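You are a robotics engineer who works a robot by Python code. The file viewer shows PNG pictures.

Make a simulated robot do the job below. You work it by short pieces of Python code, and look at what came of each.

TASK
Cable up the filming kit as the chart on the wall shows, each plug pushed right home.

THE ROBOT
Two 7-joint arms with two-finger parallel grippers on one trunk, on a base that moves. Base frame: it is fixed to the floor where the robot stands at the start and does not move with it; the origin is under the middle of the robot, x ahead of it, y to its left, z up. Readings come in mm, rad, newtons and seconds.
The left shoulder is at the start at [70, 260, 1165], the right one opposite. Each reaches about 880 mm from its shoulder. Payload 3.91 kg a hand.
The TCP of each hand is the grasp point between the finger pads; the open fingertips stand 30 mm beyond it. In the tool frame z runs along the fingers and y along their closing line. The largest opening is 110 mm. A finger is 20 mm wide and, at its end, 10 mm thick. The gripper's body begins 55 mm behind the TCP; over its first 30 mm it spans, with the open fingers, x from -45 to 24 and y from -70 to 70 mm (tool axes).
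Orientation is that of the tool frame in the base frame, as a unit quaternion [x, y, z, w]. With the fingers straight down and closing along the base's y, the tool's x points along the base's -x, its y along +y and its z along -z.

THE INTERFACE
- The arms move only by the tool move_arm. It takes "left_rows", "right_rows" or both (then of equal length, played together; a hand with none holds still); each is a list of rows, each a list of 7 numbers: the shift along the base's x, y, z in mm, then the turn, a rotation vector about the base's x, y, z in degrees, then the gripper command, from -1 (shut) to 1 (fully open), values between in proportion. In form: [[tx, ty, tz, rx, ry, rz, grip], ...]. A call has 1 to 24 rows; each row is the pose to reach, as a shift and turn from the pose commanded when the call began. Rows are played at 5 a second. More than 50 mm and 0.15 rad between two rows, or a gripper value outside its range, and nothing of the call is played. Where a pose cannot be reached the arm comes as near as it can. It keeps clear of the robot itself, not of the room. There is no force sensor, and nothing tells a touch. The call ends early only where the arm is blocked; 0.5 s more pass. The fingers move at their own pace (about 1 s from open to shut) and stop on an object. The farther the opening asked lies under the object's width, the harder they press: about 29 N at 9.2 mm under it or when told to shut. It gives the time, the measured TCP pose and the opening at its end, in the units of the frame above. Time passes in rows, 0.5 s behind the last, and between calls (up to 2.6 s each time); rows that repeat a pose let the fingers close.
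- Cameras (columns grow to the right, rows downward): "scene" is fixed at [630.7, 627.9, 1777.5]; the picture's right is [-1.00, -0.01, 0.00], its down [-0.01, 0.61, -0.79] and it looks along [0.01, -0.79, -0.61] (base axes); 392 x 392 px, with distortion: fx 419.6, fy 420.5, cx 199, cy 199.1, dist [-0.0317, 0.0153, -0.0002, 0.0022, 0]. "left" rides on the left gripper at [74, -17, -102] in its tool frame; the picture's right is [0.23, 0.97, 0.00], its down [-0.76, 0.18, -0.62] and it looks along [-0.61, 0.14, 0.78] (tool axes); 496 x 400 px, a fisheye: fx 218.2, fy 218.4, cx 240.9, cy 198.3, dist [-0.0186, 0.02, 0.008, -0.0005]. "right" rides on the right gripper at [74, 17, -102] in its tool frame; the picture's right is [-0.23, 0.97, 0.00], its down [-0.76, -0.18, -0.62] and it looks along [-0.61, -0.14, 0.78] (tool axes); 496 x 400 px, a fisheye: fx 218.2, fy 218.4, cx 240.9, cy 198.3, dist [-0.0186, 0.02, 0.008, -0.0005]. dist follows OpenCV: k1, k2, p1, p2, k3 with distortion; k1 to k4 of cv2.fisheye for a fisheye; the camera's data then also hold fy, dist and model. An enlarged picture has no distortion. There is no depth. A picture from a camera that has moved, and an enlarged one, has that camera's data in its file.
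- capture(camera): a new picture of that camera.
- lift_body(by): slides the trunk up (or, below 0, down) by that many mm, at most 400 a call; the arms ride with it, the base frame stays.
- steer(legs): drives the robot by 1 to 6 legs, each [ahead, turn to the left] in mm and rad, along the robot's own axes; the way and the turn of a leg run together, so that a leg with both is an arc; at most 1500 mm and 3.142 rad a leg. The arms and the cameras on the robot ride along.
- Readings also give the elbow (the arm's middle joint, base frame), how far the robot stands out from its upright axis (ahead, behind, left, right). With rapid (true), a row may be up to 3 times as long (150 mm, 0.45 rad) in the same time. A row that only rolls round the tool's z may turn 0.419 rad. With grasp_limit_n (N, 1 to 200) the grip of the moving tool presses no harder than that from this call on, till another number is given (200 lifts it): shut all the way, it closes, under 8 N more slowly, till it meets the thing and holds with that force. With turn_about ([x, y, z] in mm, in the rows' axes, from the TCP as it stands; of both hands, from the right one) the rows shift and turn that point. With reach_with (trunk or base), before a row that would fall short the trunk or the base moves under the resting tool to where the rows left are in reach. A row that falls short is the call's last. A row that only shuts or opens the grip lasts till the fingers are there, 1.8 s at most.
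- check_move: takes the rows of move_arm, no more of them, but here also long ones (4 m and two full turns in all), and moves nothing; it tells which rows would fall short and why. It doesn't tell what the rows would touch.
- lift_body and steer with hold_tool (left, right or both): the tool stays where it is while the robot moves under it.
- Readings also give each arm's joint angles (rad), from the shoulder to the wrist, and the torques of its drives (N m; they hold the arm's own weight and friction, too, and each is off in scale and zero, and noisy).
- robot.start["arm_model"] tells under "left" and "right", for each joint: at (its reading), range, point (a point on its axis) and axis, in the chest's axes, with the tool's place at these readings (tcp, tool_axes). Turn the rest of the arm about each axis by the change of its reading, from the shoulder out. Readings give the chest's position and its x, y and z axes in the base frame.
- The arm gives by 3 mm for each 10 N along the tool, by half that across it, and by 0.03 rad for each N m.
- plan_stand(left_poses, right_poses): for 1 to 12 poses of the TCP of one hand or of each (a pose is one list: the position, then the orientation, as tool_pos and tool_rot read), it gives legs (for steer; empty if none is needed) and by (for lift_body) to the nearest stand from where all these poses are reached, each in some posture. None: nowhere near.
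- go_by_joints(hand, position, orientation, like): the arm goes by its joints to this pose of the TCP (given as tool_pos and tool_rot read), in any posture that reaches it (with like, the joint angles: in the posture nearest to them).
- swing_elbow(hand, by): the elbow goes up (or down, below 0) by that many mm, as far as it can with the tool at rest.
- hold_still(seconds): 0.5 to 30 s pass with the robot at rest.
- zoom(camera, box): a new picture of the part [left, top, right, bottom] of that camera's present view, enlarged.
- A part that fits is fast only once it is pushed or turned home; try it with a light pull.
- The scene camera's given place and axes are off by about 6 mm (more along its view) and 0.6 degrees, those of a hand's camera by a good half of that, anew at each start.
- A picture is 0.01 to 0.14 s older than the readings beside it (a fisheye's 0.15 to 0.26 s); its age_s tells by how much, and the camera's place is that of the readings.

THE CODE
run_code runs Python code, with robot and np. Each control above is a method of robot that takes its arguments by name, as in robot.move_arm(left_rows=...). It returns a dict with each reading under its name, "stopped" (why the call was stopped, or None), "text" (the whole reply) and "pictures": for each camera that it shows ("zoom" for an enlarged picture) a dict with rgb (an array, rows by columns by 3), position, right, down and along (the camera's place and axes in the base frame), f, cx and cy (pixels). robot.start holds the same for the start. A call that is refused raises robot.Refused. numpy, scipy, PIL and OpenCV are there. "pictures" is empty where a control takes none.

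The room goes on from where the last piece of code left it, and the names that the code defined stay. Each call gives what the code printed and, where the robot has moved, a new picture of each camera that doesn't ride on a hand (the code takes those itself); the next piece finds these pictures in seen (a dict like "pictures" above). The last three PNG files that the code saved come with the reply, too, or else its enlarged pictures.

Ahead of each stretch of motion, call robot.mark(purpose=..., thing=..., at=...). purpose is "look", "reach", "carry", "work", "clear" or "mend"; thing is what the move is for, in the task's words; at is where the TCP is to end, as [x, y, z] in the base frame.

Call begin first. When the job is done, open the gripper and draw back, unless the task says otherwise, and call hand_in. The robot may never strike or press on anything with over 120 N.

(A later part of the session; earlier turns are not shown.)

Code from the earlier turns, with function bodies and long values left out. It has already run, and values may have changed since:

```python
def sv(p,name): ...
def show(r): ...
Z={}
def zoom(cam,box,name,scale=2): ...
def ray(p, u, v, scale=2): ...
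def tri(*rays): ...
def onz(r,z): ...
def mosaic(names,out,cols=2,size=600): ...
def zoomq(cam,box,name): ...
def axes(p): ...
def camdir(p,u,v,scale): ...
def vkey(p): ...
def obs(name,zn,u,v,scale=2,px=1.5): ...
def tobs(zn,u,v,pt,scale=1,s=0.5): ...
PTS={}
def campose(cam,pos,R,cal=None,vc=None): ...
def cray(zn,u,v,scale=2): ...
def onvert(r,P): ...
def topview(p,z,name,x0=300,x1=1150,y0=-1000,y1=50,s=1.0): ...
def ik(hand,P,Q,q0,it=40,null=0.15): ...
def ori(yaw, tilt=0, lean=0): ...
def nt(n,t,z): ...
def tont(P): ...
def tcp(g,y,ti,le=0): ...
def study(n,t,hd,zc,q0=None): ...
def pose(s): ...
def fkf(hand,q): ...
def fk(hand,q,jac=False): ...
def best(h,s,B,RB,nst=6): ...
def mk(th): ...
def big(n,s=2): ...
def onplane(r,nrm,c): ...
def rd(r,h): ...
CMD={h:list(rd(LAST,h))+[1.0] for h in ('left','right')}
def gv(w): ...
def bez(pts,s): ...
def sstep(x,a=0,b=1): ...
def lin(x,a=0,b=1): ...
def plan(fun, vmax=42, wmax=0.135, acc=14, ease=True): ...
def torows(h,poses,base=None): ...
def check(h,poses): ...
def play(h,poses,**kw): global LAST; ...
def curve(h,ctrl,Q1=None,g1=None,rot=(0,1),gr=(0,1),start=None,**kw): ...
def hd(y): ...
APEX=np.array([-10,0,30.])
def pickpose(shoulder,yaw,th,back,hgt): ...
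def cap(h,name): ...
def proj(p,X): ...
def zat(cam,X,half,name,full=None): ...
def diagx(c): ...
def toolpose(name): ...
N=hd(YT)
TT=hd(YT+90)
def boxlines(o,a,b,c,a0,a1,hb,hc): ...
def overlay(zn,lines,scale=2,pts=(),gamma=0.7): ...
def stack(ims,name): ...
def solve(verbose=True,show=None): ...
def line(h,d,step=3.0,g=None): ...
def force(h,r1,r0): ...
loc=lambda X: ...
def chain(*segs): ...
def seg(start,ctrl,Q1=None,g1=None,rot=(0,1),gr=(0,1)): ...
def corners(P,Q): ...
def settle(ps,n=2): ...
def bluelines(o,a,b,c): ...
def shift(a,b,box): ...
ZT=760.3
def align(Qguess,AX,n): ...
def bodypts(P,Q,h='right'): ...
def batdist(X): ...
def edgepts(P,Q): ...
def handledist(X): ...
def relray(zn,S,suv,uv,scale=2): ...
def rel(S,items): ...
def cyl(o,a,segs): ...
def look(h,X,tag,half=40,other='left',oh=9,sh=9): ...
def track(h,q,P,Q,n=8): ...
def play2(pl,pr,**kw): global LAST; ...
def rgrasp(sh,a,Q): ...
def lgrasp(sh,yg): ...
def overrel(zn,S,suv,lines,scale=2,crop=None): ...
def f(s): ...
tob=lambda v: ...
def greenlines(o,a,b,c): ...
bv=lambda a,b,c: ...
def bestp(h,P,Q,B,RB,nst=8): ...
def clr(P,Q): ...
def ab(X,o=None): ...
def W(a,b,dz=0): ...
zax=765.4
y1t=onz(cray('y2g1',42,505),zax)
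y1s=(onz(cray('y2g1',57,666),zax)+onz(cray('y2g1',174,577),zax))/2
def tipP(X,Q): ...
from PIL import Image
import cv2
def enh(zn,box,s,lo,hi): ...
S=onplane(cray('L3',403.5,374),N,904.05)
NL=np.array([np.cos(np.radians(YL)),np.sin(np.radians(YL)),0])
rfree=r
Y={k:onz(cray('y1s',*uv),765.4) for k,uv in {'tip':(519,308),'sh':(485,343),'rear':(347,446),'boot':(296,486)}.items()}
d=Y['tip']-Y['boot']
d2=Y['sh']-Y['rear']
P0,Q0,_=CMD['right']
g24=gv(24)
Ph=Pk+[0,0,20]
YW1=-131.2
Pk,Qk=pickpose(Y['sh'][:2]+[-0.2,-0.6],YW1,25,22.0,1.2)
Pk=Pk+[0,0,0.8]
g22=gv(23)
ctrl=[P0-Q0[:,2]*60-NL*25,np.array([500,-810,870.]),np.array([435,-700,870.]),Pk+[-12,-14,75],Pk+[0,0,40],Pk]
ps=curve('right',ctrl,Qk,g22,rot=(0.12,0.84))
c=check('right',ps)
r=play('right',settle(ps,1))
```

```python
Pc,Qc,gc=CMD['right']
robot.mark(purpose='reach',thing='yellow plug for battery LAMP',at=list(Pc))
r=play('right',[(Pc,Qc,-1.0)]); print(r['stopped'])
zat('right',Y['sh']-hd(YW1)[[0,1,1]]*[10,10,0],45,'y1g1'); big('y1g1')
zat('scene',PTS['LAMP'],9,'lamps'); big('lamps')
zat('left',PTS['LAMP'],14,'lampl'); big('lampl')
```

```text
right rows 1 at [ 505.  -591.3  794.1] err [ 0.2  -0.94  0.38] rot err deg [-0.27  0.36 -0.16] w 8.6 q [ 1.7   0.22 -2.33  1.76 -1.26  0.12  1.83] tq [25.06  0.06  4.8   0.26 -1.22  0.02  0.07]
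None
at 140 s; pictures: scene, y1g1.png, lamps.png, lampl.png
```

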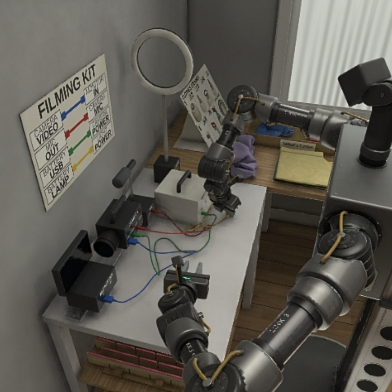

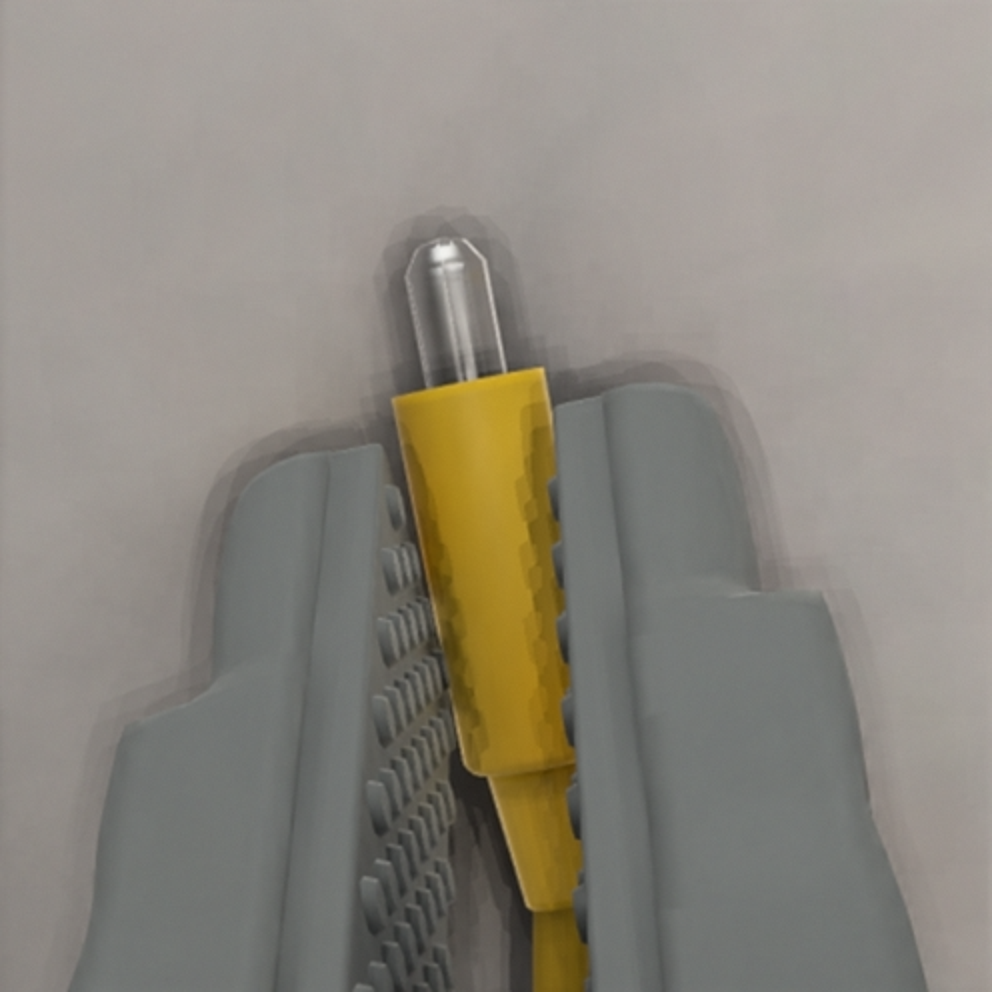

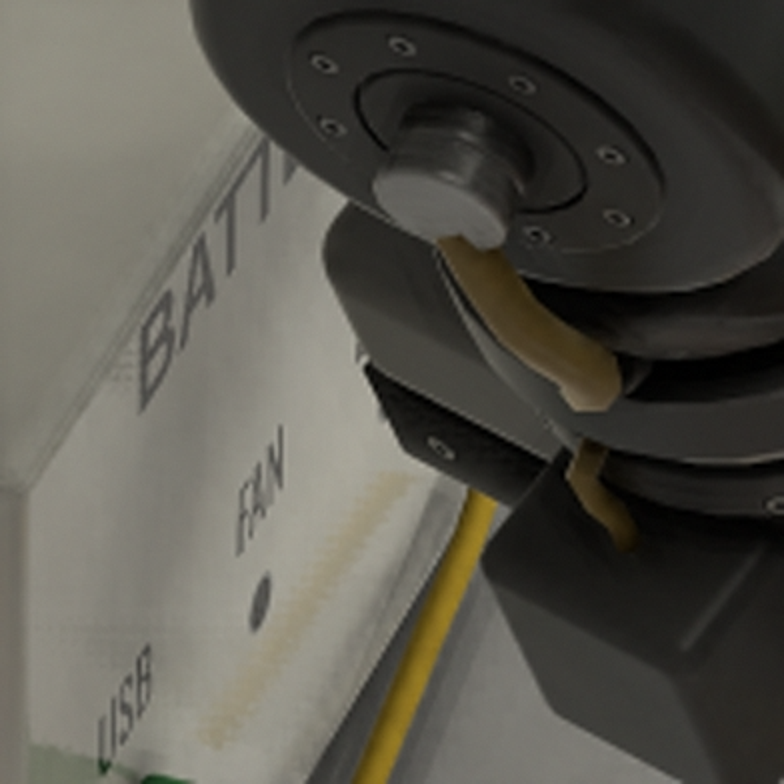

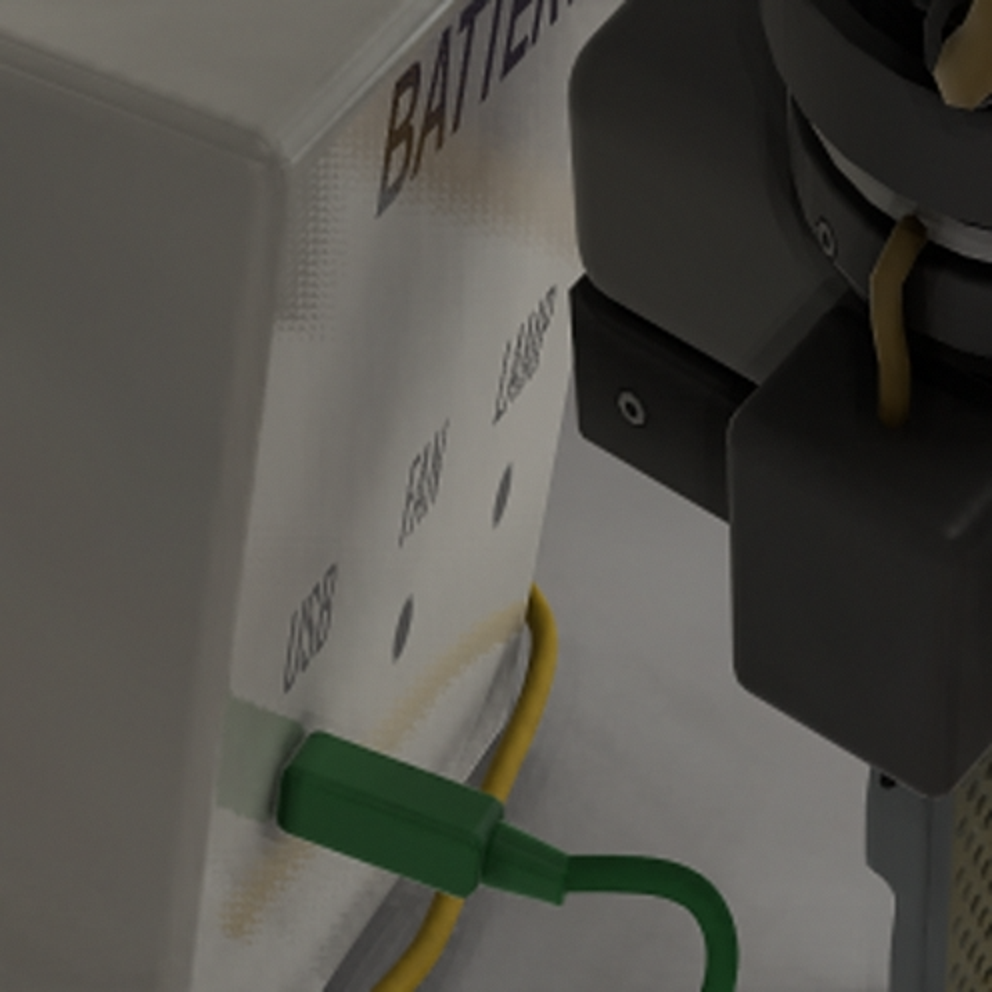

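```python
Pt,Qt=toolpose('y1g1'); print(Pt,CMD['right'][0]); ap=Pt+Qt@APEX
pts_={k:onz(cray('y1g1',*uv),zax) for k,uv in {'tip':(443,237),'shL':(391,398),'shR':(543,367),'rL':(463,760)}.items()}
sh=(pts_['shL']+pts_['shR'])/2; ax=pts_['shL']-pts_['rL']; ax/=np.linalg.norm(ax); ax2=pts_['tip']-sh
print('dia',np.linalg.norm(pts_['shL']-pts_['shR']),'heading',np.degrees(np.arctan2(ax[1],ax[0])),np.degrees(np.arctan2(ax2[1],ax2[0])),'hand',np.degrees(np.arctan2(Qt[1,0],Qt[0,0])),'stand out',(sh-ap)@ax,np.linalg.norm(ax2))
AX=Qt.T@ax; TIP=Qt.T@(sh+ax*np.linalg.norm(ax2)-Pt); print(AX,TIP)
GRIP1=(CMD['right'][0].copy(),CMD['right'][1].copy())
LP=PTS['LAMP'].copy(); print(LP,PTS['USB'],np.degrees(np.arctan2(*(PTS['USB']-LP)[[1,0]]))-90)
YB2=-21.4; NB2=np.array([np.cos(np.radians(YB2)),np.sin(np.radians(YB2)),0]); TB2=np.array([-NB2[1],NB2[0],0])
QB=align(ori(YB2,25,0),AX,NB2); Pe=LP-NB2*8-QB@TIP; print(Pe,np.degrees(np.arctan2(QB[1,0],QB[0,0])),np.degrees(np.arcsin(QB[2,0])))
P0,Q0,_=CMD['right']
ctrl=[P0+[-10,0,35],np.array([490,-600,836.]),Pe-NB2*28,Pe]
ps=curve('right',ctrl,QB,-1.0,rot=(0.08,0.88))
for p in ps: print(np.round(p[0]),round(float(np.degrees(np.arctan2(p[1][1,0],p[1][0,0])))),[round(x,1) for x in clr(p[0],p[1])],np.round((p[0]+p[1]@TIP-LP)@NB2,1))
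print(len(ps),check('right',ps))
```

```text
[ 504.91 -590.36  792.15] [ 504.8  -590.36  793.72]
dia 10.292545324503521 heading -131.96313757822236 -133.63571155348095 hand -131.37154474286723 stand out 20.66568474659495 9.350416670604305
[0.9  0.01 0.43] [19.12  0.53 38.63]
[ 575.79 -644.23  803.82] [ 608.6  -559.95  804.31] -21.26589642729995
[ 536.94 -628.8   830.57] -20.814629295663117 25.32144204842237
[ 502. -591.  805.] -130 [15.4, 95.3] -99.9
[ 500. -591.  809.] -124 [20.9, 100.8] -97.5
[ 499. -592.  814.] -116 [28.7, 108.3] -94.0
[ 498. -594.  819.] -109 [33.8, 113.5] -89.9
[ 497. -595.  822.] -101 [34.9, 114.5] -85.3
[ 498. -597.  825.] -94 [36.5, 116.0] -80.2
[ 498. -599.  827.] -86 [38.5, 117.8] -74.7
[ 499. -602.  829.] -78 [40.8, 119.8] -68.8
[ 501. -604.  830.] -71 [43.2, 122.1] -62.7
[ 503. -607.  831.] -63 [45.7, 124.5] -56.4
[ 506. -610.  831.] -56 [48.2, 126.9] -49.9
[ 509. -613.  832.] -48 [45.4, 129.4] -43.4
[ 513. -616.  832.] -40 [41.6, 131.7] -36.9
[ 517. -619.  831.] -33 [37.7, 133.9] -30.6
[ 522. -622.  831.] -26 [34.2, 132.9] -24.8
[ 525. -623.  831.] -21 [31.4, 130.7] -20.9
[ 537. -629.  831.] -21 [18.5, 119.2] -8.0
17 every row is in reach
at 140 s; pictures: scene
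```

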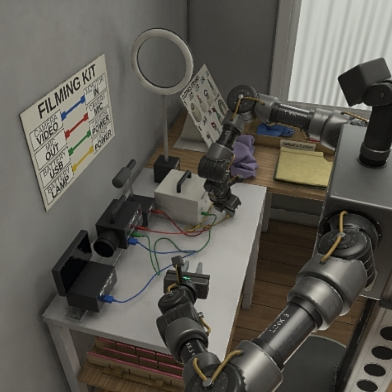

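```python
Pe[2]=832.0
ctrl=[P0+[-10,0,35],np.array([490,-600,837.]),Pe-NB2*26,Pe]
ps=curve('right',ctrl,QB,-1.0,rot=(0.08,0.92))
ps=ps[:-1]+[(0.35*ps[-2][0]+0.65*ps[-1][0],QB,-1.0),ps[-1]]
print(len(ps),check('right',ps))
robot.mark(purpose='carry',thing='yellow plug to battery LAMP',at=list(Pe))
r=play('right',settle(ps,2)); print(r['stopped']); rfree=r
look('right',LP,'p1',half=36,other='left',oh=9,sh=9)
```

```text
18 every row is in reach
right rows 20 at [ 536.3 -629.2  831.5] err [-0.64 -0.4  -0.5 ] rot err deg [-0.08 -0.02  0.14] w 8.5 q [ 1.71  0.73 -2.16  2.14 -0.98 -0.6  -0.26] tq [21.42 -1.39  6.16  1.38  0.18 -0.63  0.1 ]
None
at 144 s; pictures: scene, m2.png, m.png
```

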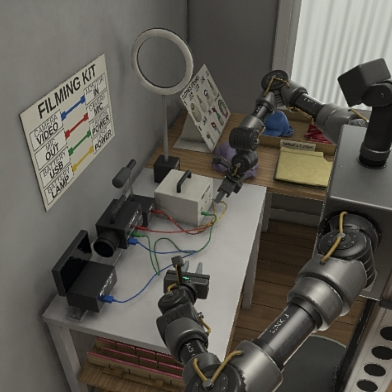

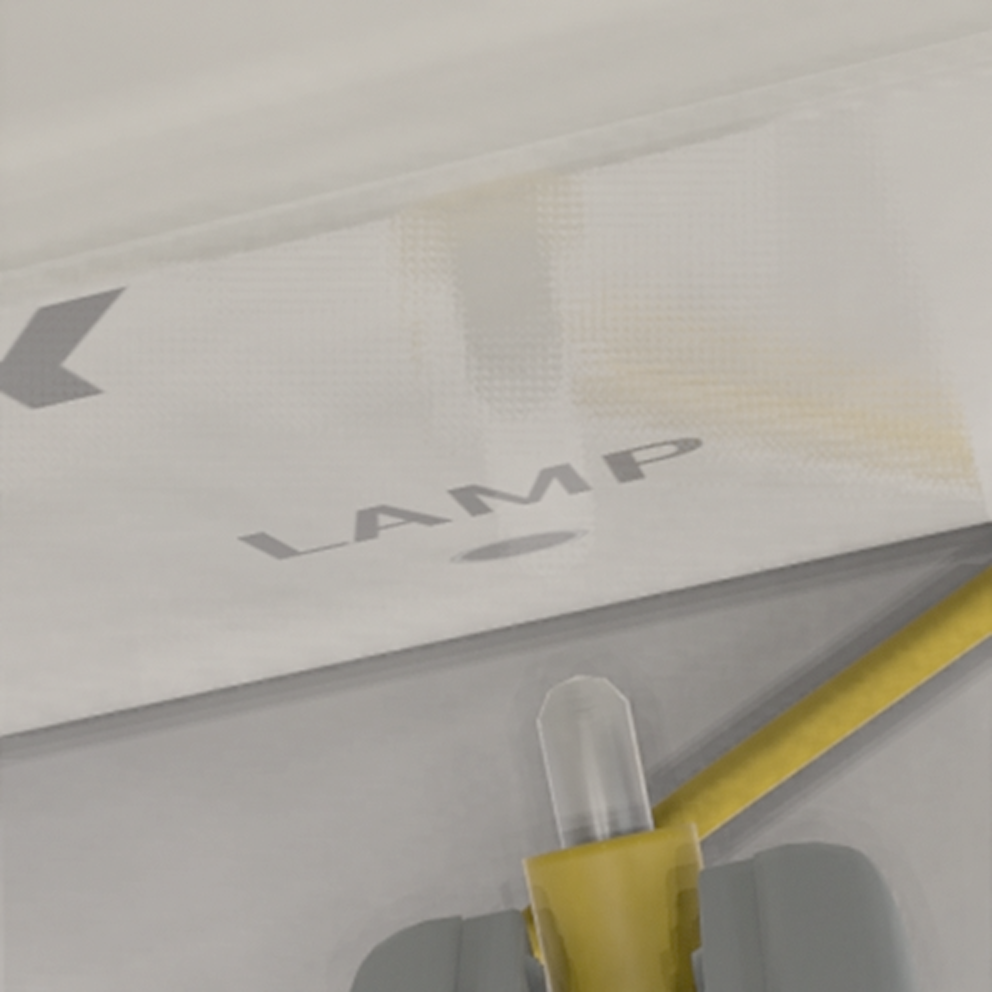

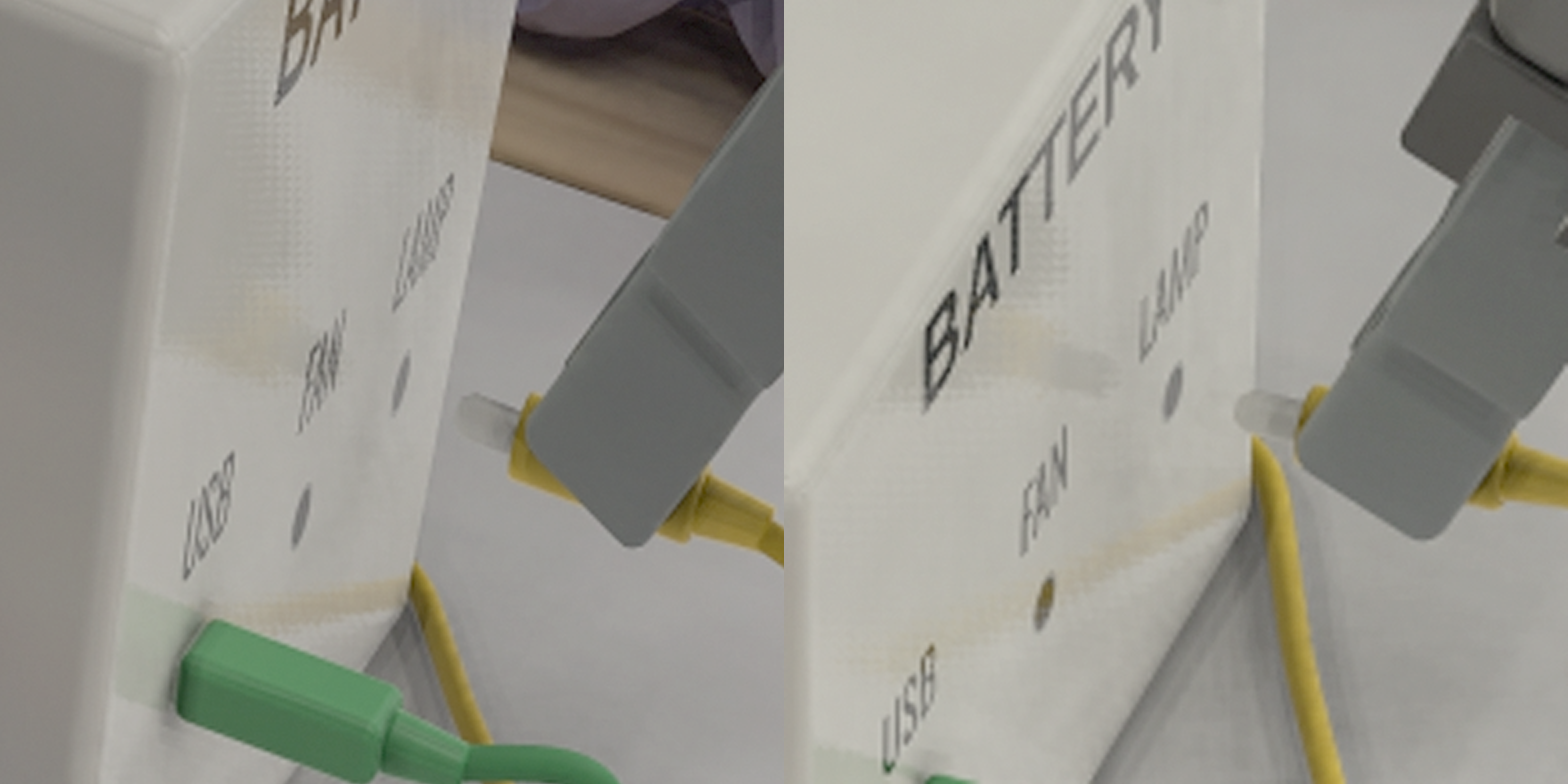

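```python
print(rel(LP,[('p1a',(518,546.5),(580,676)),('p1o',(502,483),(560,510)),('p1s',(390,392),(451,408))]))
zat('scene',np.array([590,-560,775.]),32,'w1'); big('w1')
zat('left',np.array([580,-560,775.]),50,'w2'); big('w2')
cap('right','w3'); big('w3')
```

```text
(array([ 567.94, -643.22,  802.3 ]), array([0.13, 0.43, 0.35]))
at 144 s; pictures: w1.png, w2.png, w3.png
```

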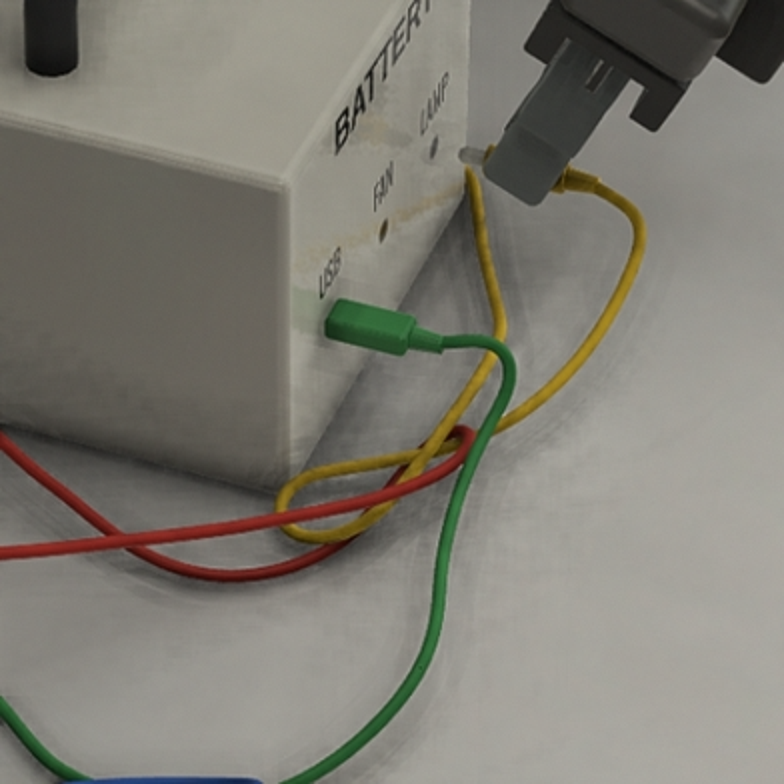

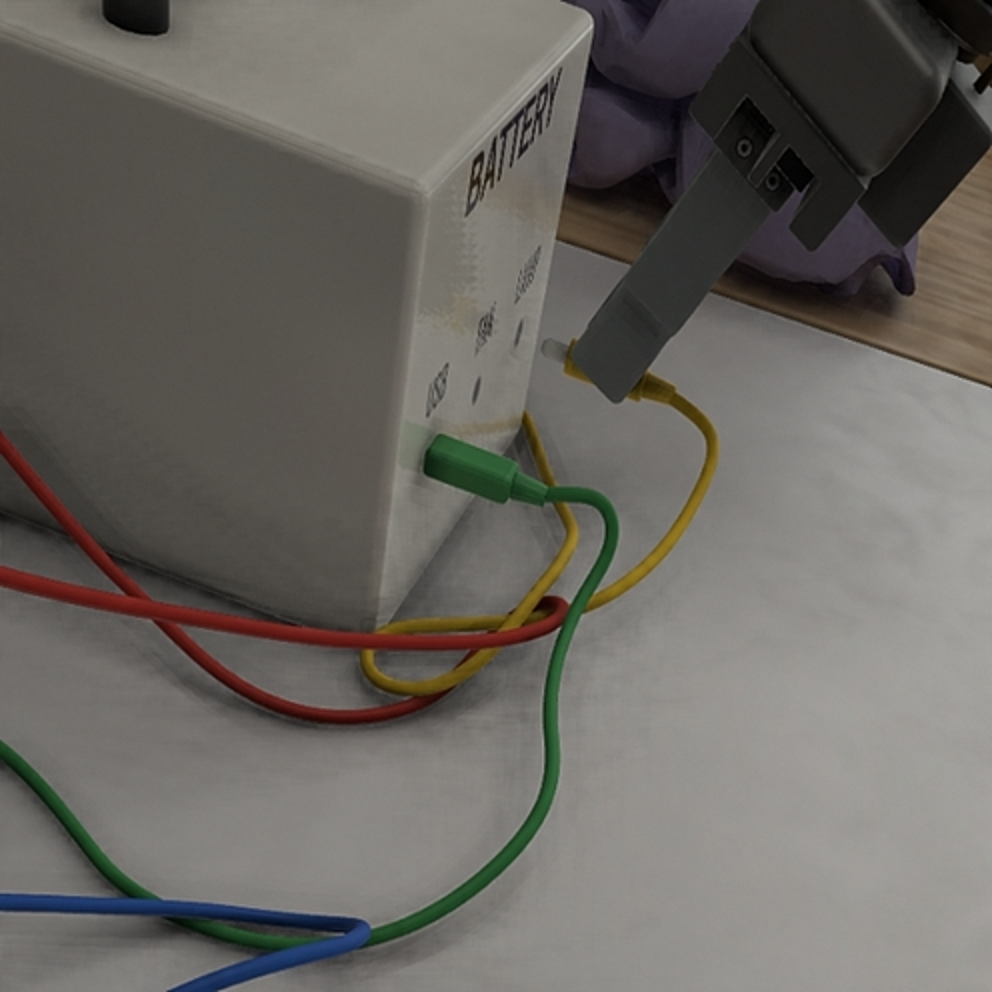

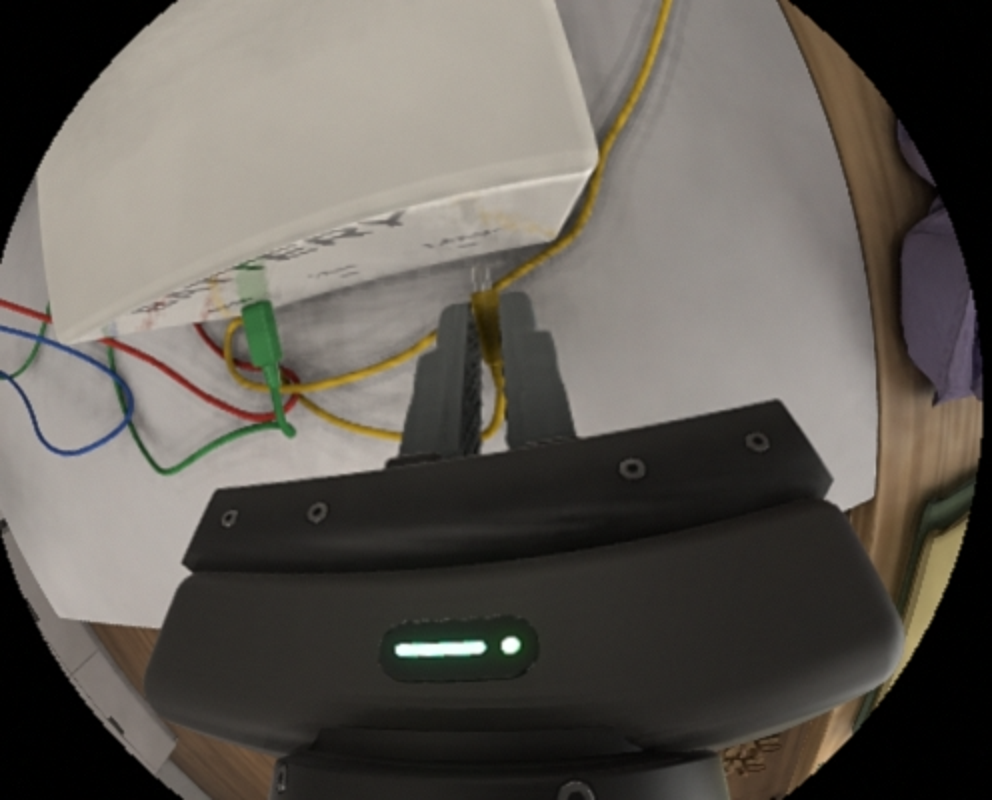

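```python
Xm=LP-NB2*7
zat('left',Xm,8,'p2o'); zat('scene',Xm,5,'p2s')
def enh2(zn,s,lo=None,hi=None):
    im=Z[zn]['rgb'].astype(float); lo=np.percentile(im,2) if lo is None else lo; hi=np.percentile(im,99.5) if hi is None else hi
    im=np.clip((im-lo)/(hi-lo),0,1)**1.6*255
    return cv2.resize(im.astype(np.uint8),None,fx=s,fy=s,interpolation=cv2.INTER_CUBIC)
Image.fromarray(enh2('p2o',2)).save('a.png'); Image.fromarray(enh2('p2s',2)).save('b.png')
for it in ([('p1a',(518,546.5),(580,676)),('p1o',(502,483),(560,510))],[('p1a',(518,546.5),(580,676)),('p1s',(390,392),(451,408))]):
    T,e=rel(LP,it); d=LP-T; print(d@NB2,d@TB2,d[2],e)
```

```text
7.827802083808827 2.0332482279096253 1.4034851193418945 [0.25 0.25]
7.446852614646449 1.9298024314208968 1.7825318494193425 [0.1 0.1]
at 144 s; pictures: a.png, b.png
```

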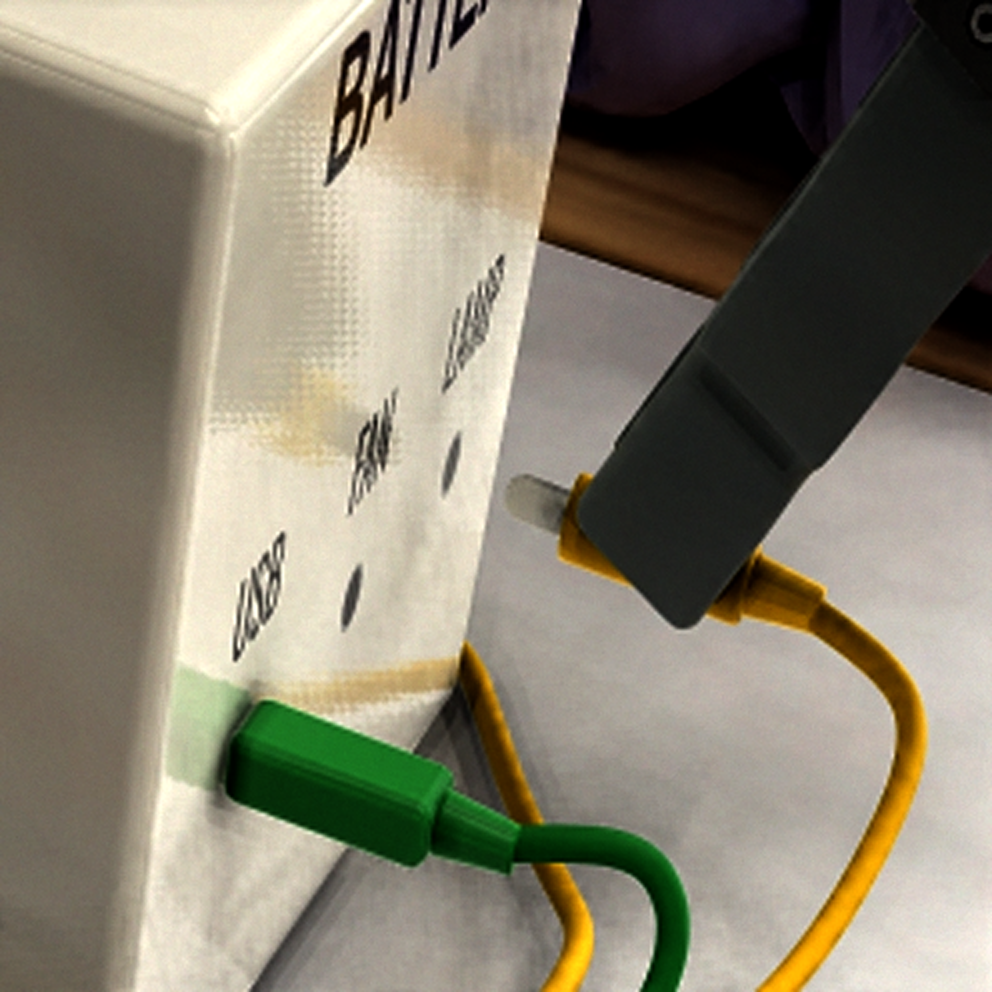

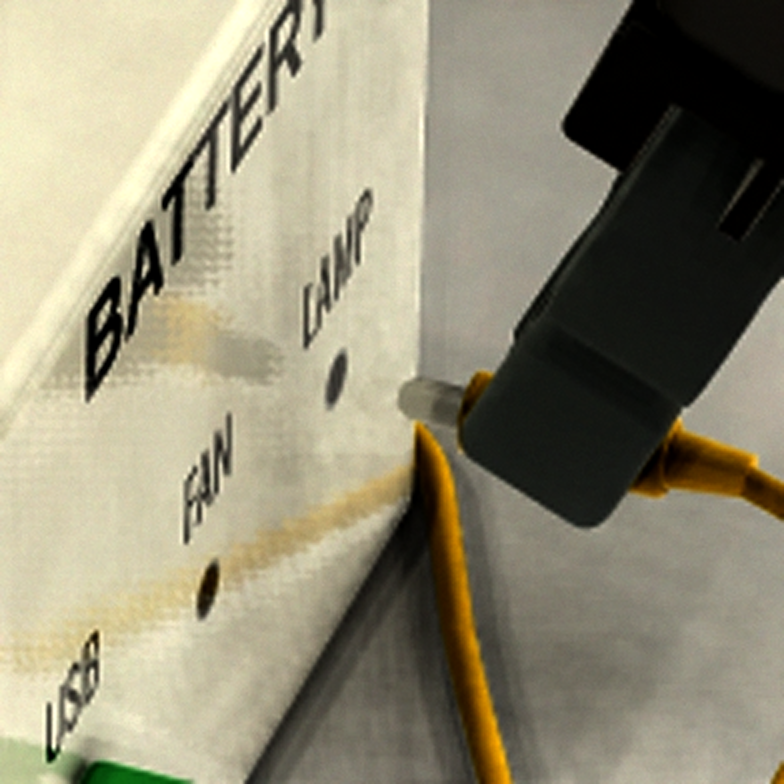

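```python
for it in ([('p1a',(518,546.5),(580,676)),('p2o',(452,464),(506,490))],[('p1a',(518,546.5),(580,676)),('p2s',(336.5,378.5),(399,395))],
           [('p1a',(518,546.5),(580,676)),('p2o',(452,464),(506,490)),('p2s',(336.5,378.5),(399,395))]):
    T,e=rel(LP,it); d=LP-T; print(d@NB2,d@TB2,d[2],e)
# plug axis from the boot end
T,e=rel(LP,[('p2o',(452,464),(817,614)),('p2s',(336.5,378.5),(750,476))]); print('boot end',(LP-T)@NB2,(LP-T)@TB2,(LP-T)[2],e)
a=onz(cray('p1a',525,861),802.3); b=onz(cray('p1a',696,823),802.3); print('shoulder',((a+b)/2-onz(cray('p1a',580,676),802.3))@NB2,((a+b)/2-onz(cray('p1a',580,676),802.3))@TB2,np.degrees(np.arctan2(*(a-b)[[1,0]]))-90)
e1,e2=onz(cray('p1a',5,735),ZT+3),onz(cray('p1a',985,521),ZT+3); print('face',np.degrees(np.arctan2(*(e1-e2)[[1,0]]))-90)
```

```text
7.55067438210949 1.9827158283320634 1.4536153100035563 [0.03 0.03]
7.536283553712828 1.9500543598370457 1.8302780815560027 [0.01 0.01]
7.553892644672261 1.9239538480066947 1.5910442572670718 [0.05 0.15 0.17]
boot end 52.734371968454596 3.364093579919127 2.582469697974716 [0.02 0.02]
shoulder -9.600898671530114 0.08119558776245035 -20.458891250417167
face -21.38754304632269
at 144 s; pictures: none, as the robot has not moved
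```

```python
P0,Q0,_=CMD['right']; PB0=P0.copy()
c=TB2*1.95+np.array([0,0,1.55])
ps=[(P0+NB2*2+c*0.8,Q0,-1.0),(P0+NB2*4.3+c,Q0,-1.0)]+[(P0+NB2*s+c,Q0,-1.0) for s in (6.6,9,11.5,14,16.5,19,21.6)]
robot.mark(purpose='work',thing='yellow plug into battery LAMP',at=list(ps[-1][0]))
r=play('right',settle(ps,2)); print(r['stopped'],force('right',r,rfree))
look('right',LP,'p3',half=30,other='left',oh=9,sh=9)
```

```text
right rows 11 at [ 553.9 -634.9  832.7] err [-3.86 -0.03 -0.85] rot err deg [0.04 0.66 0.13] w 8.5 q [ 1.71  0.71 -2.14  2.07 -0.97 -0.54 -0.3 ] tq [25.27 -2.95  9.22 -1.22  2.14 -2.19  0.04]
None [11.02  3.56 -1.58]
at 146 s; pictures: scene, m2.png, m.png
```

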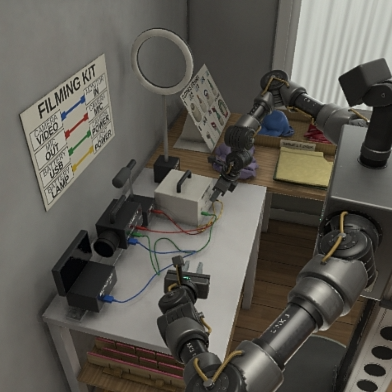

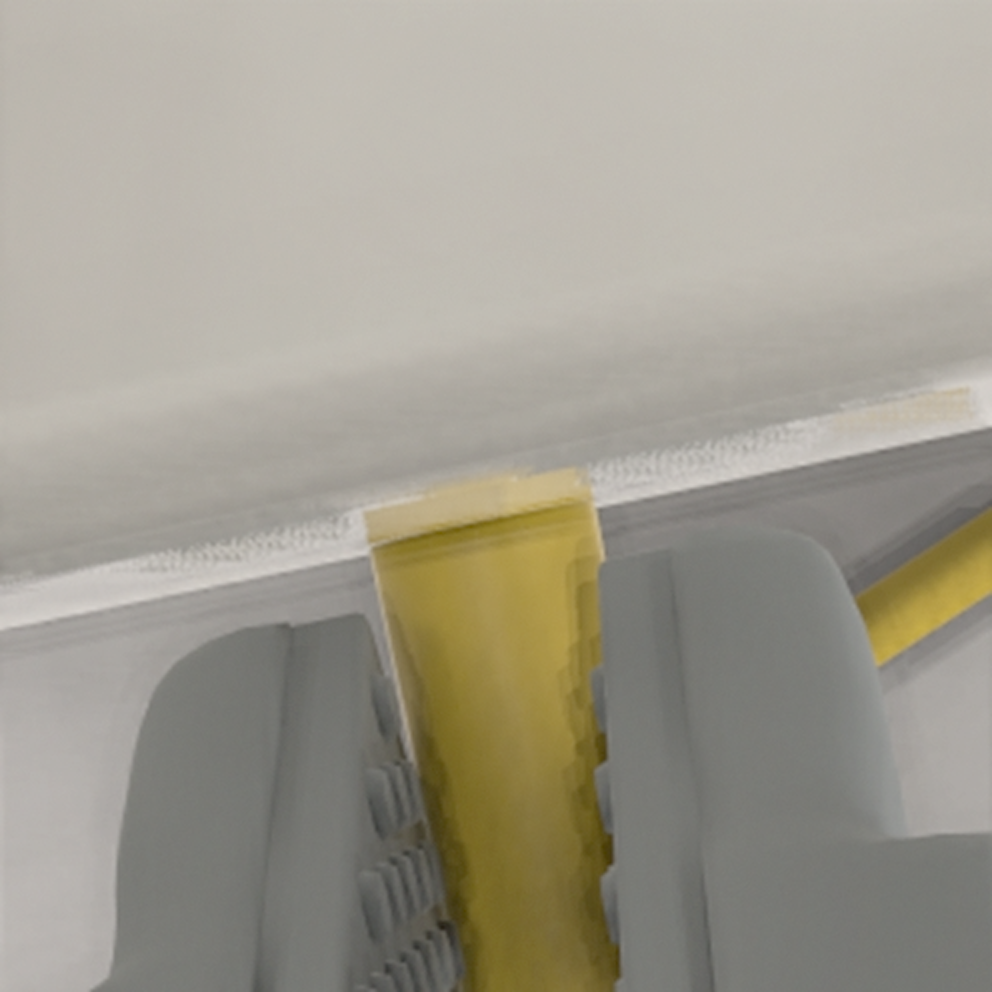

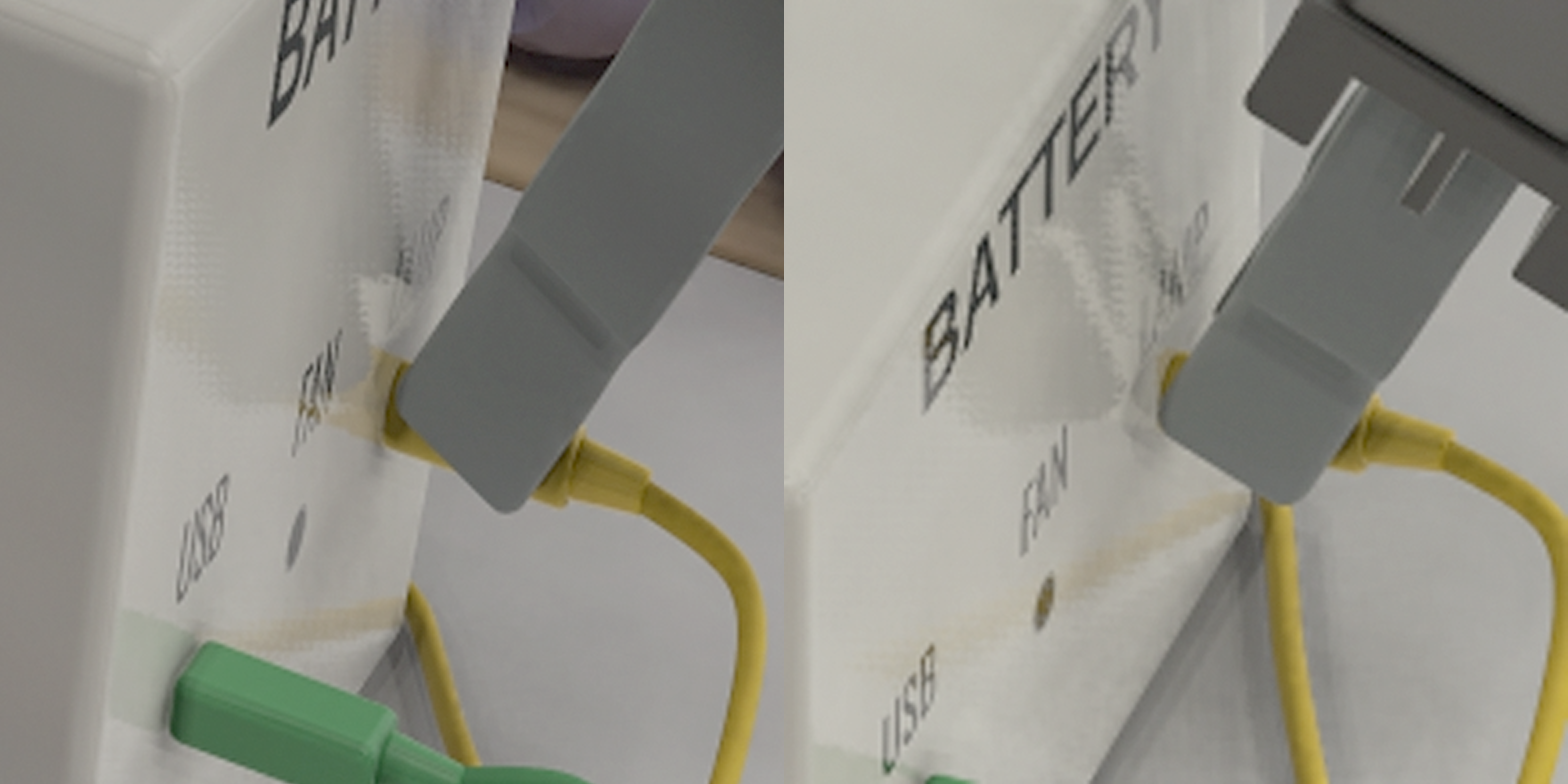

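```python
d=-NB2*6.1
robot.mark(purpose='work',thing='yellow plug in battery LAMP: light pull check',at=list(CMD['right'][0]+d))
r=play('right',settle(line('right',d,step=3.1),2)); print(r['stopped'],force('right',r,rfree))
look('right',LP,'p4',half=30,other='left',oh=9,sh=9)
```

```text
right rows 4 at [ 553.6 -634.8  832.4] err [ 1.52 -2.16 -1.15] rot err deg [-0.17 -0.15 -0.12] w 8.5 q [ 1.71  0.71 -2.14  2.08 -0.97 -0.56 -0.3 ] tq [22.79 -0.94  7.04  1.96  0.69 -0.08  0.04]
None [-2.24  2.2   2.89]
at 147 s; pictures: scene, m2.png, m.png
```

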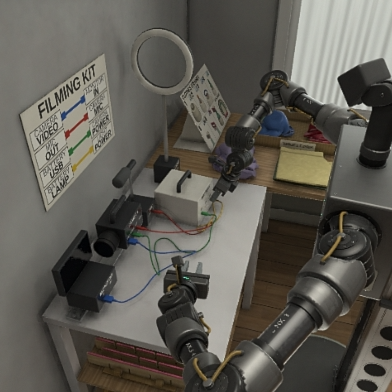

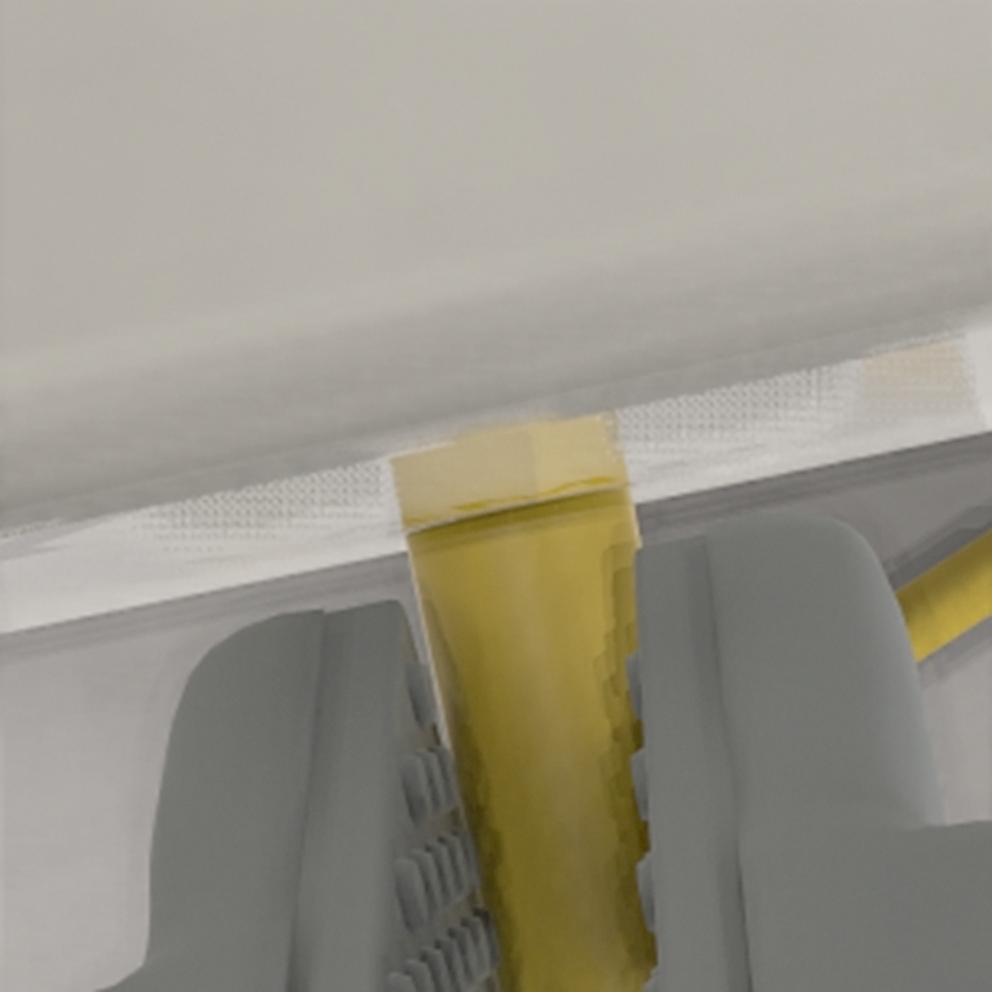

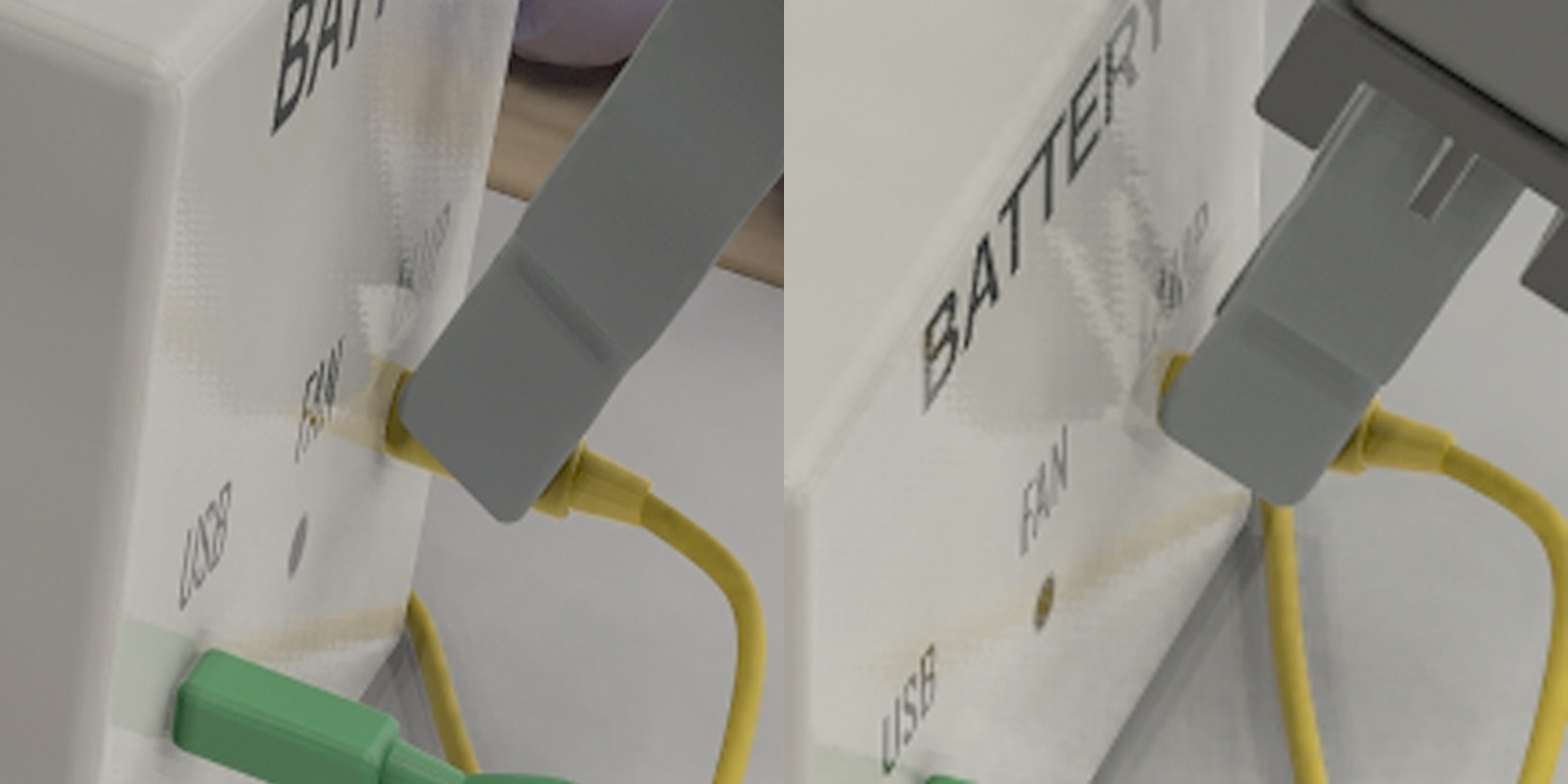

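```python
zat('scene',(PTS['VIDEO']+PTS['MIC'])/2-N*12,11,'f1'); big('f1')
zat('scene',PTS['micOUT']-N*12,9,'f2'); big('f2')
zat('scene',PTS['monIN']-N*12,9,'f3'); big('f3')
```

```text
at 147 s; pictures: f1.png, f2.png, f3.png
```

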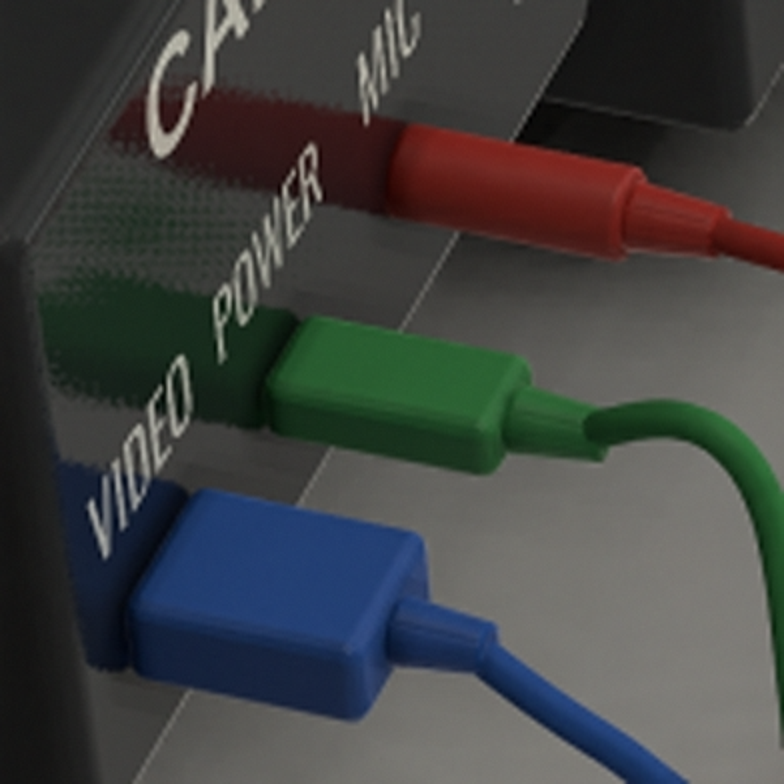

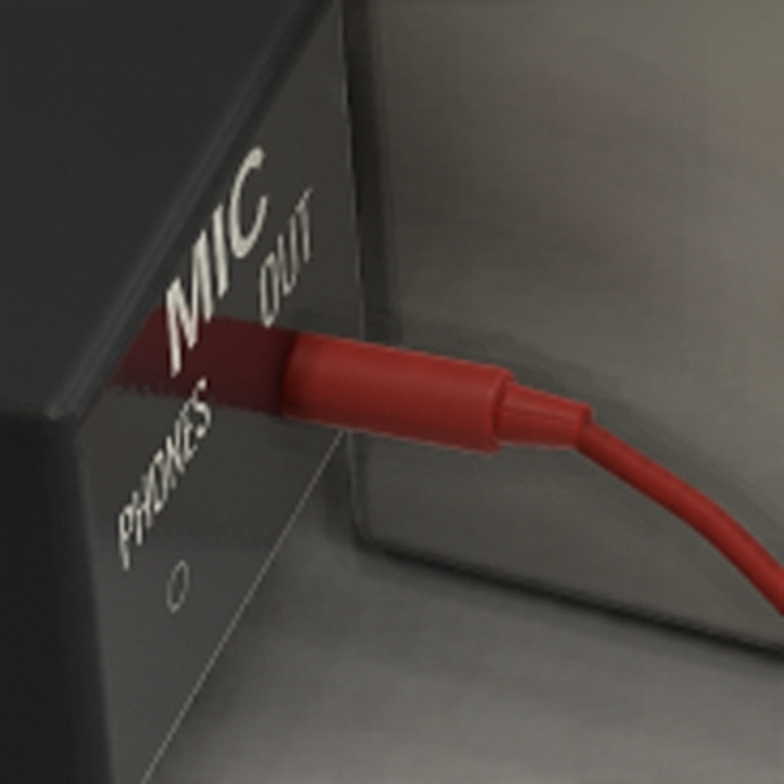

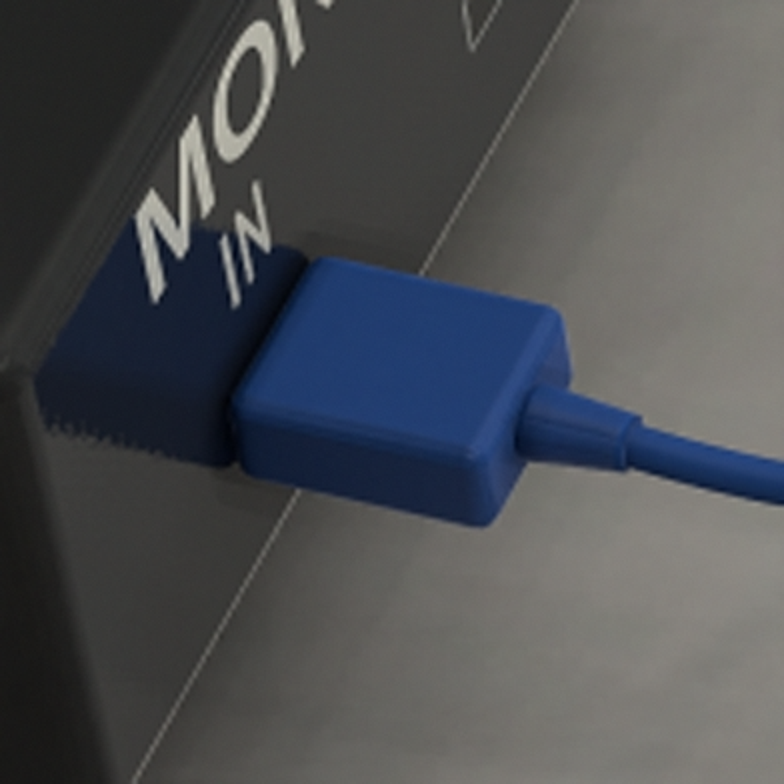

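```python
P0,Q0,_=CMD['right']; g22=gv(23)
Pr=np.array([465,-670,935.]); Qr=ori(-32,38)
Pl0,Ql0,gl0=CMD['left']; Pl=Pl0-N*90+TT*20+[0,0,45]
pr=curve('right',[P0-Q0[:,2]*75,Pr],Qr,gv(70),rot=(0.25,1),gr=(0.35,1),start=[P0,Q0,g22],vmax=30)
pl=curve('left',[Pl],Ql0,gv(70),vmax=24)
n=max(len(pr),len(pl)); pr=pr+[pr[-1]]*(n-len(pr)); pl=pl+[pl[-1]]*(n-len(pl))
print(n,[np.round(p[0]-P0).tolist() for p in pr[:3]],min(clr(p[0],p[1])[0] for p in pr))
cr,cl=check('right',pr),check('left',pl); print(cr,'|',cl)
assert 'every row is in reach' in cr and 'every row is in reach' in cl
robot.mark(purpose='clear',thing='yellow plug in battery LAMP',at=list(Pr))
r=play('right',[(P0,Q0,g22)])
r=play2(pl,pr); print(r['stopped'],r['left_tool_pos'],r['right_tool_pos'],r['left_gripper_width'],r['right_gripper_width'])
```

```text
7 [[-5.0, 1.0, 10.0], [-16.0, 2.0, 30.0], [-32.0, -2.0, 53.0]] 7.960020812672127
right hand would fall short: row 7 (row 7: joint 3, 4 at its end (1 is at the shoulder); short by 9.0 mm and 0.017 rad; the last pose is in reach with the trunk moved by 50.0 mm; with reach_with the robot looks for a place from which the rows are in reach) | every row is in reach
Traceback (most recent call last):
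  File "code141", line 9, in <module>
    assert 'every row is in reach' in cr and 'every row is in reach' in cl
           ^^^^^^^^^^^^^^^^^^^^^^^^^^^^^^^^^^^^^^^^^^^^^^^^^^^^^^^^^^^^^^^
AssertionError
at 147 s; pictures: scene
```

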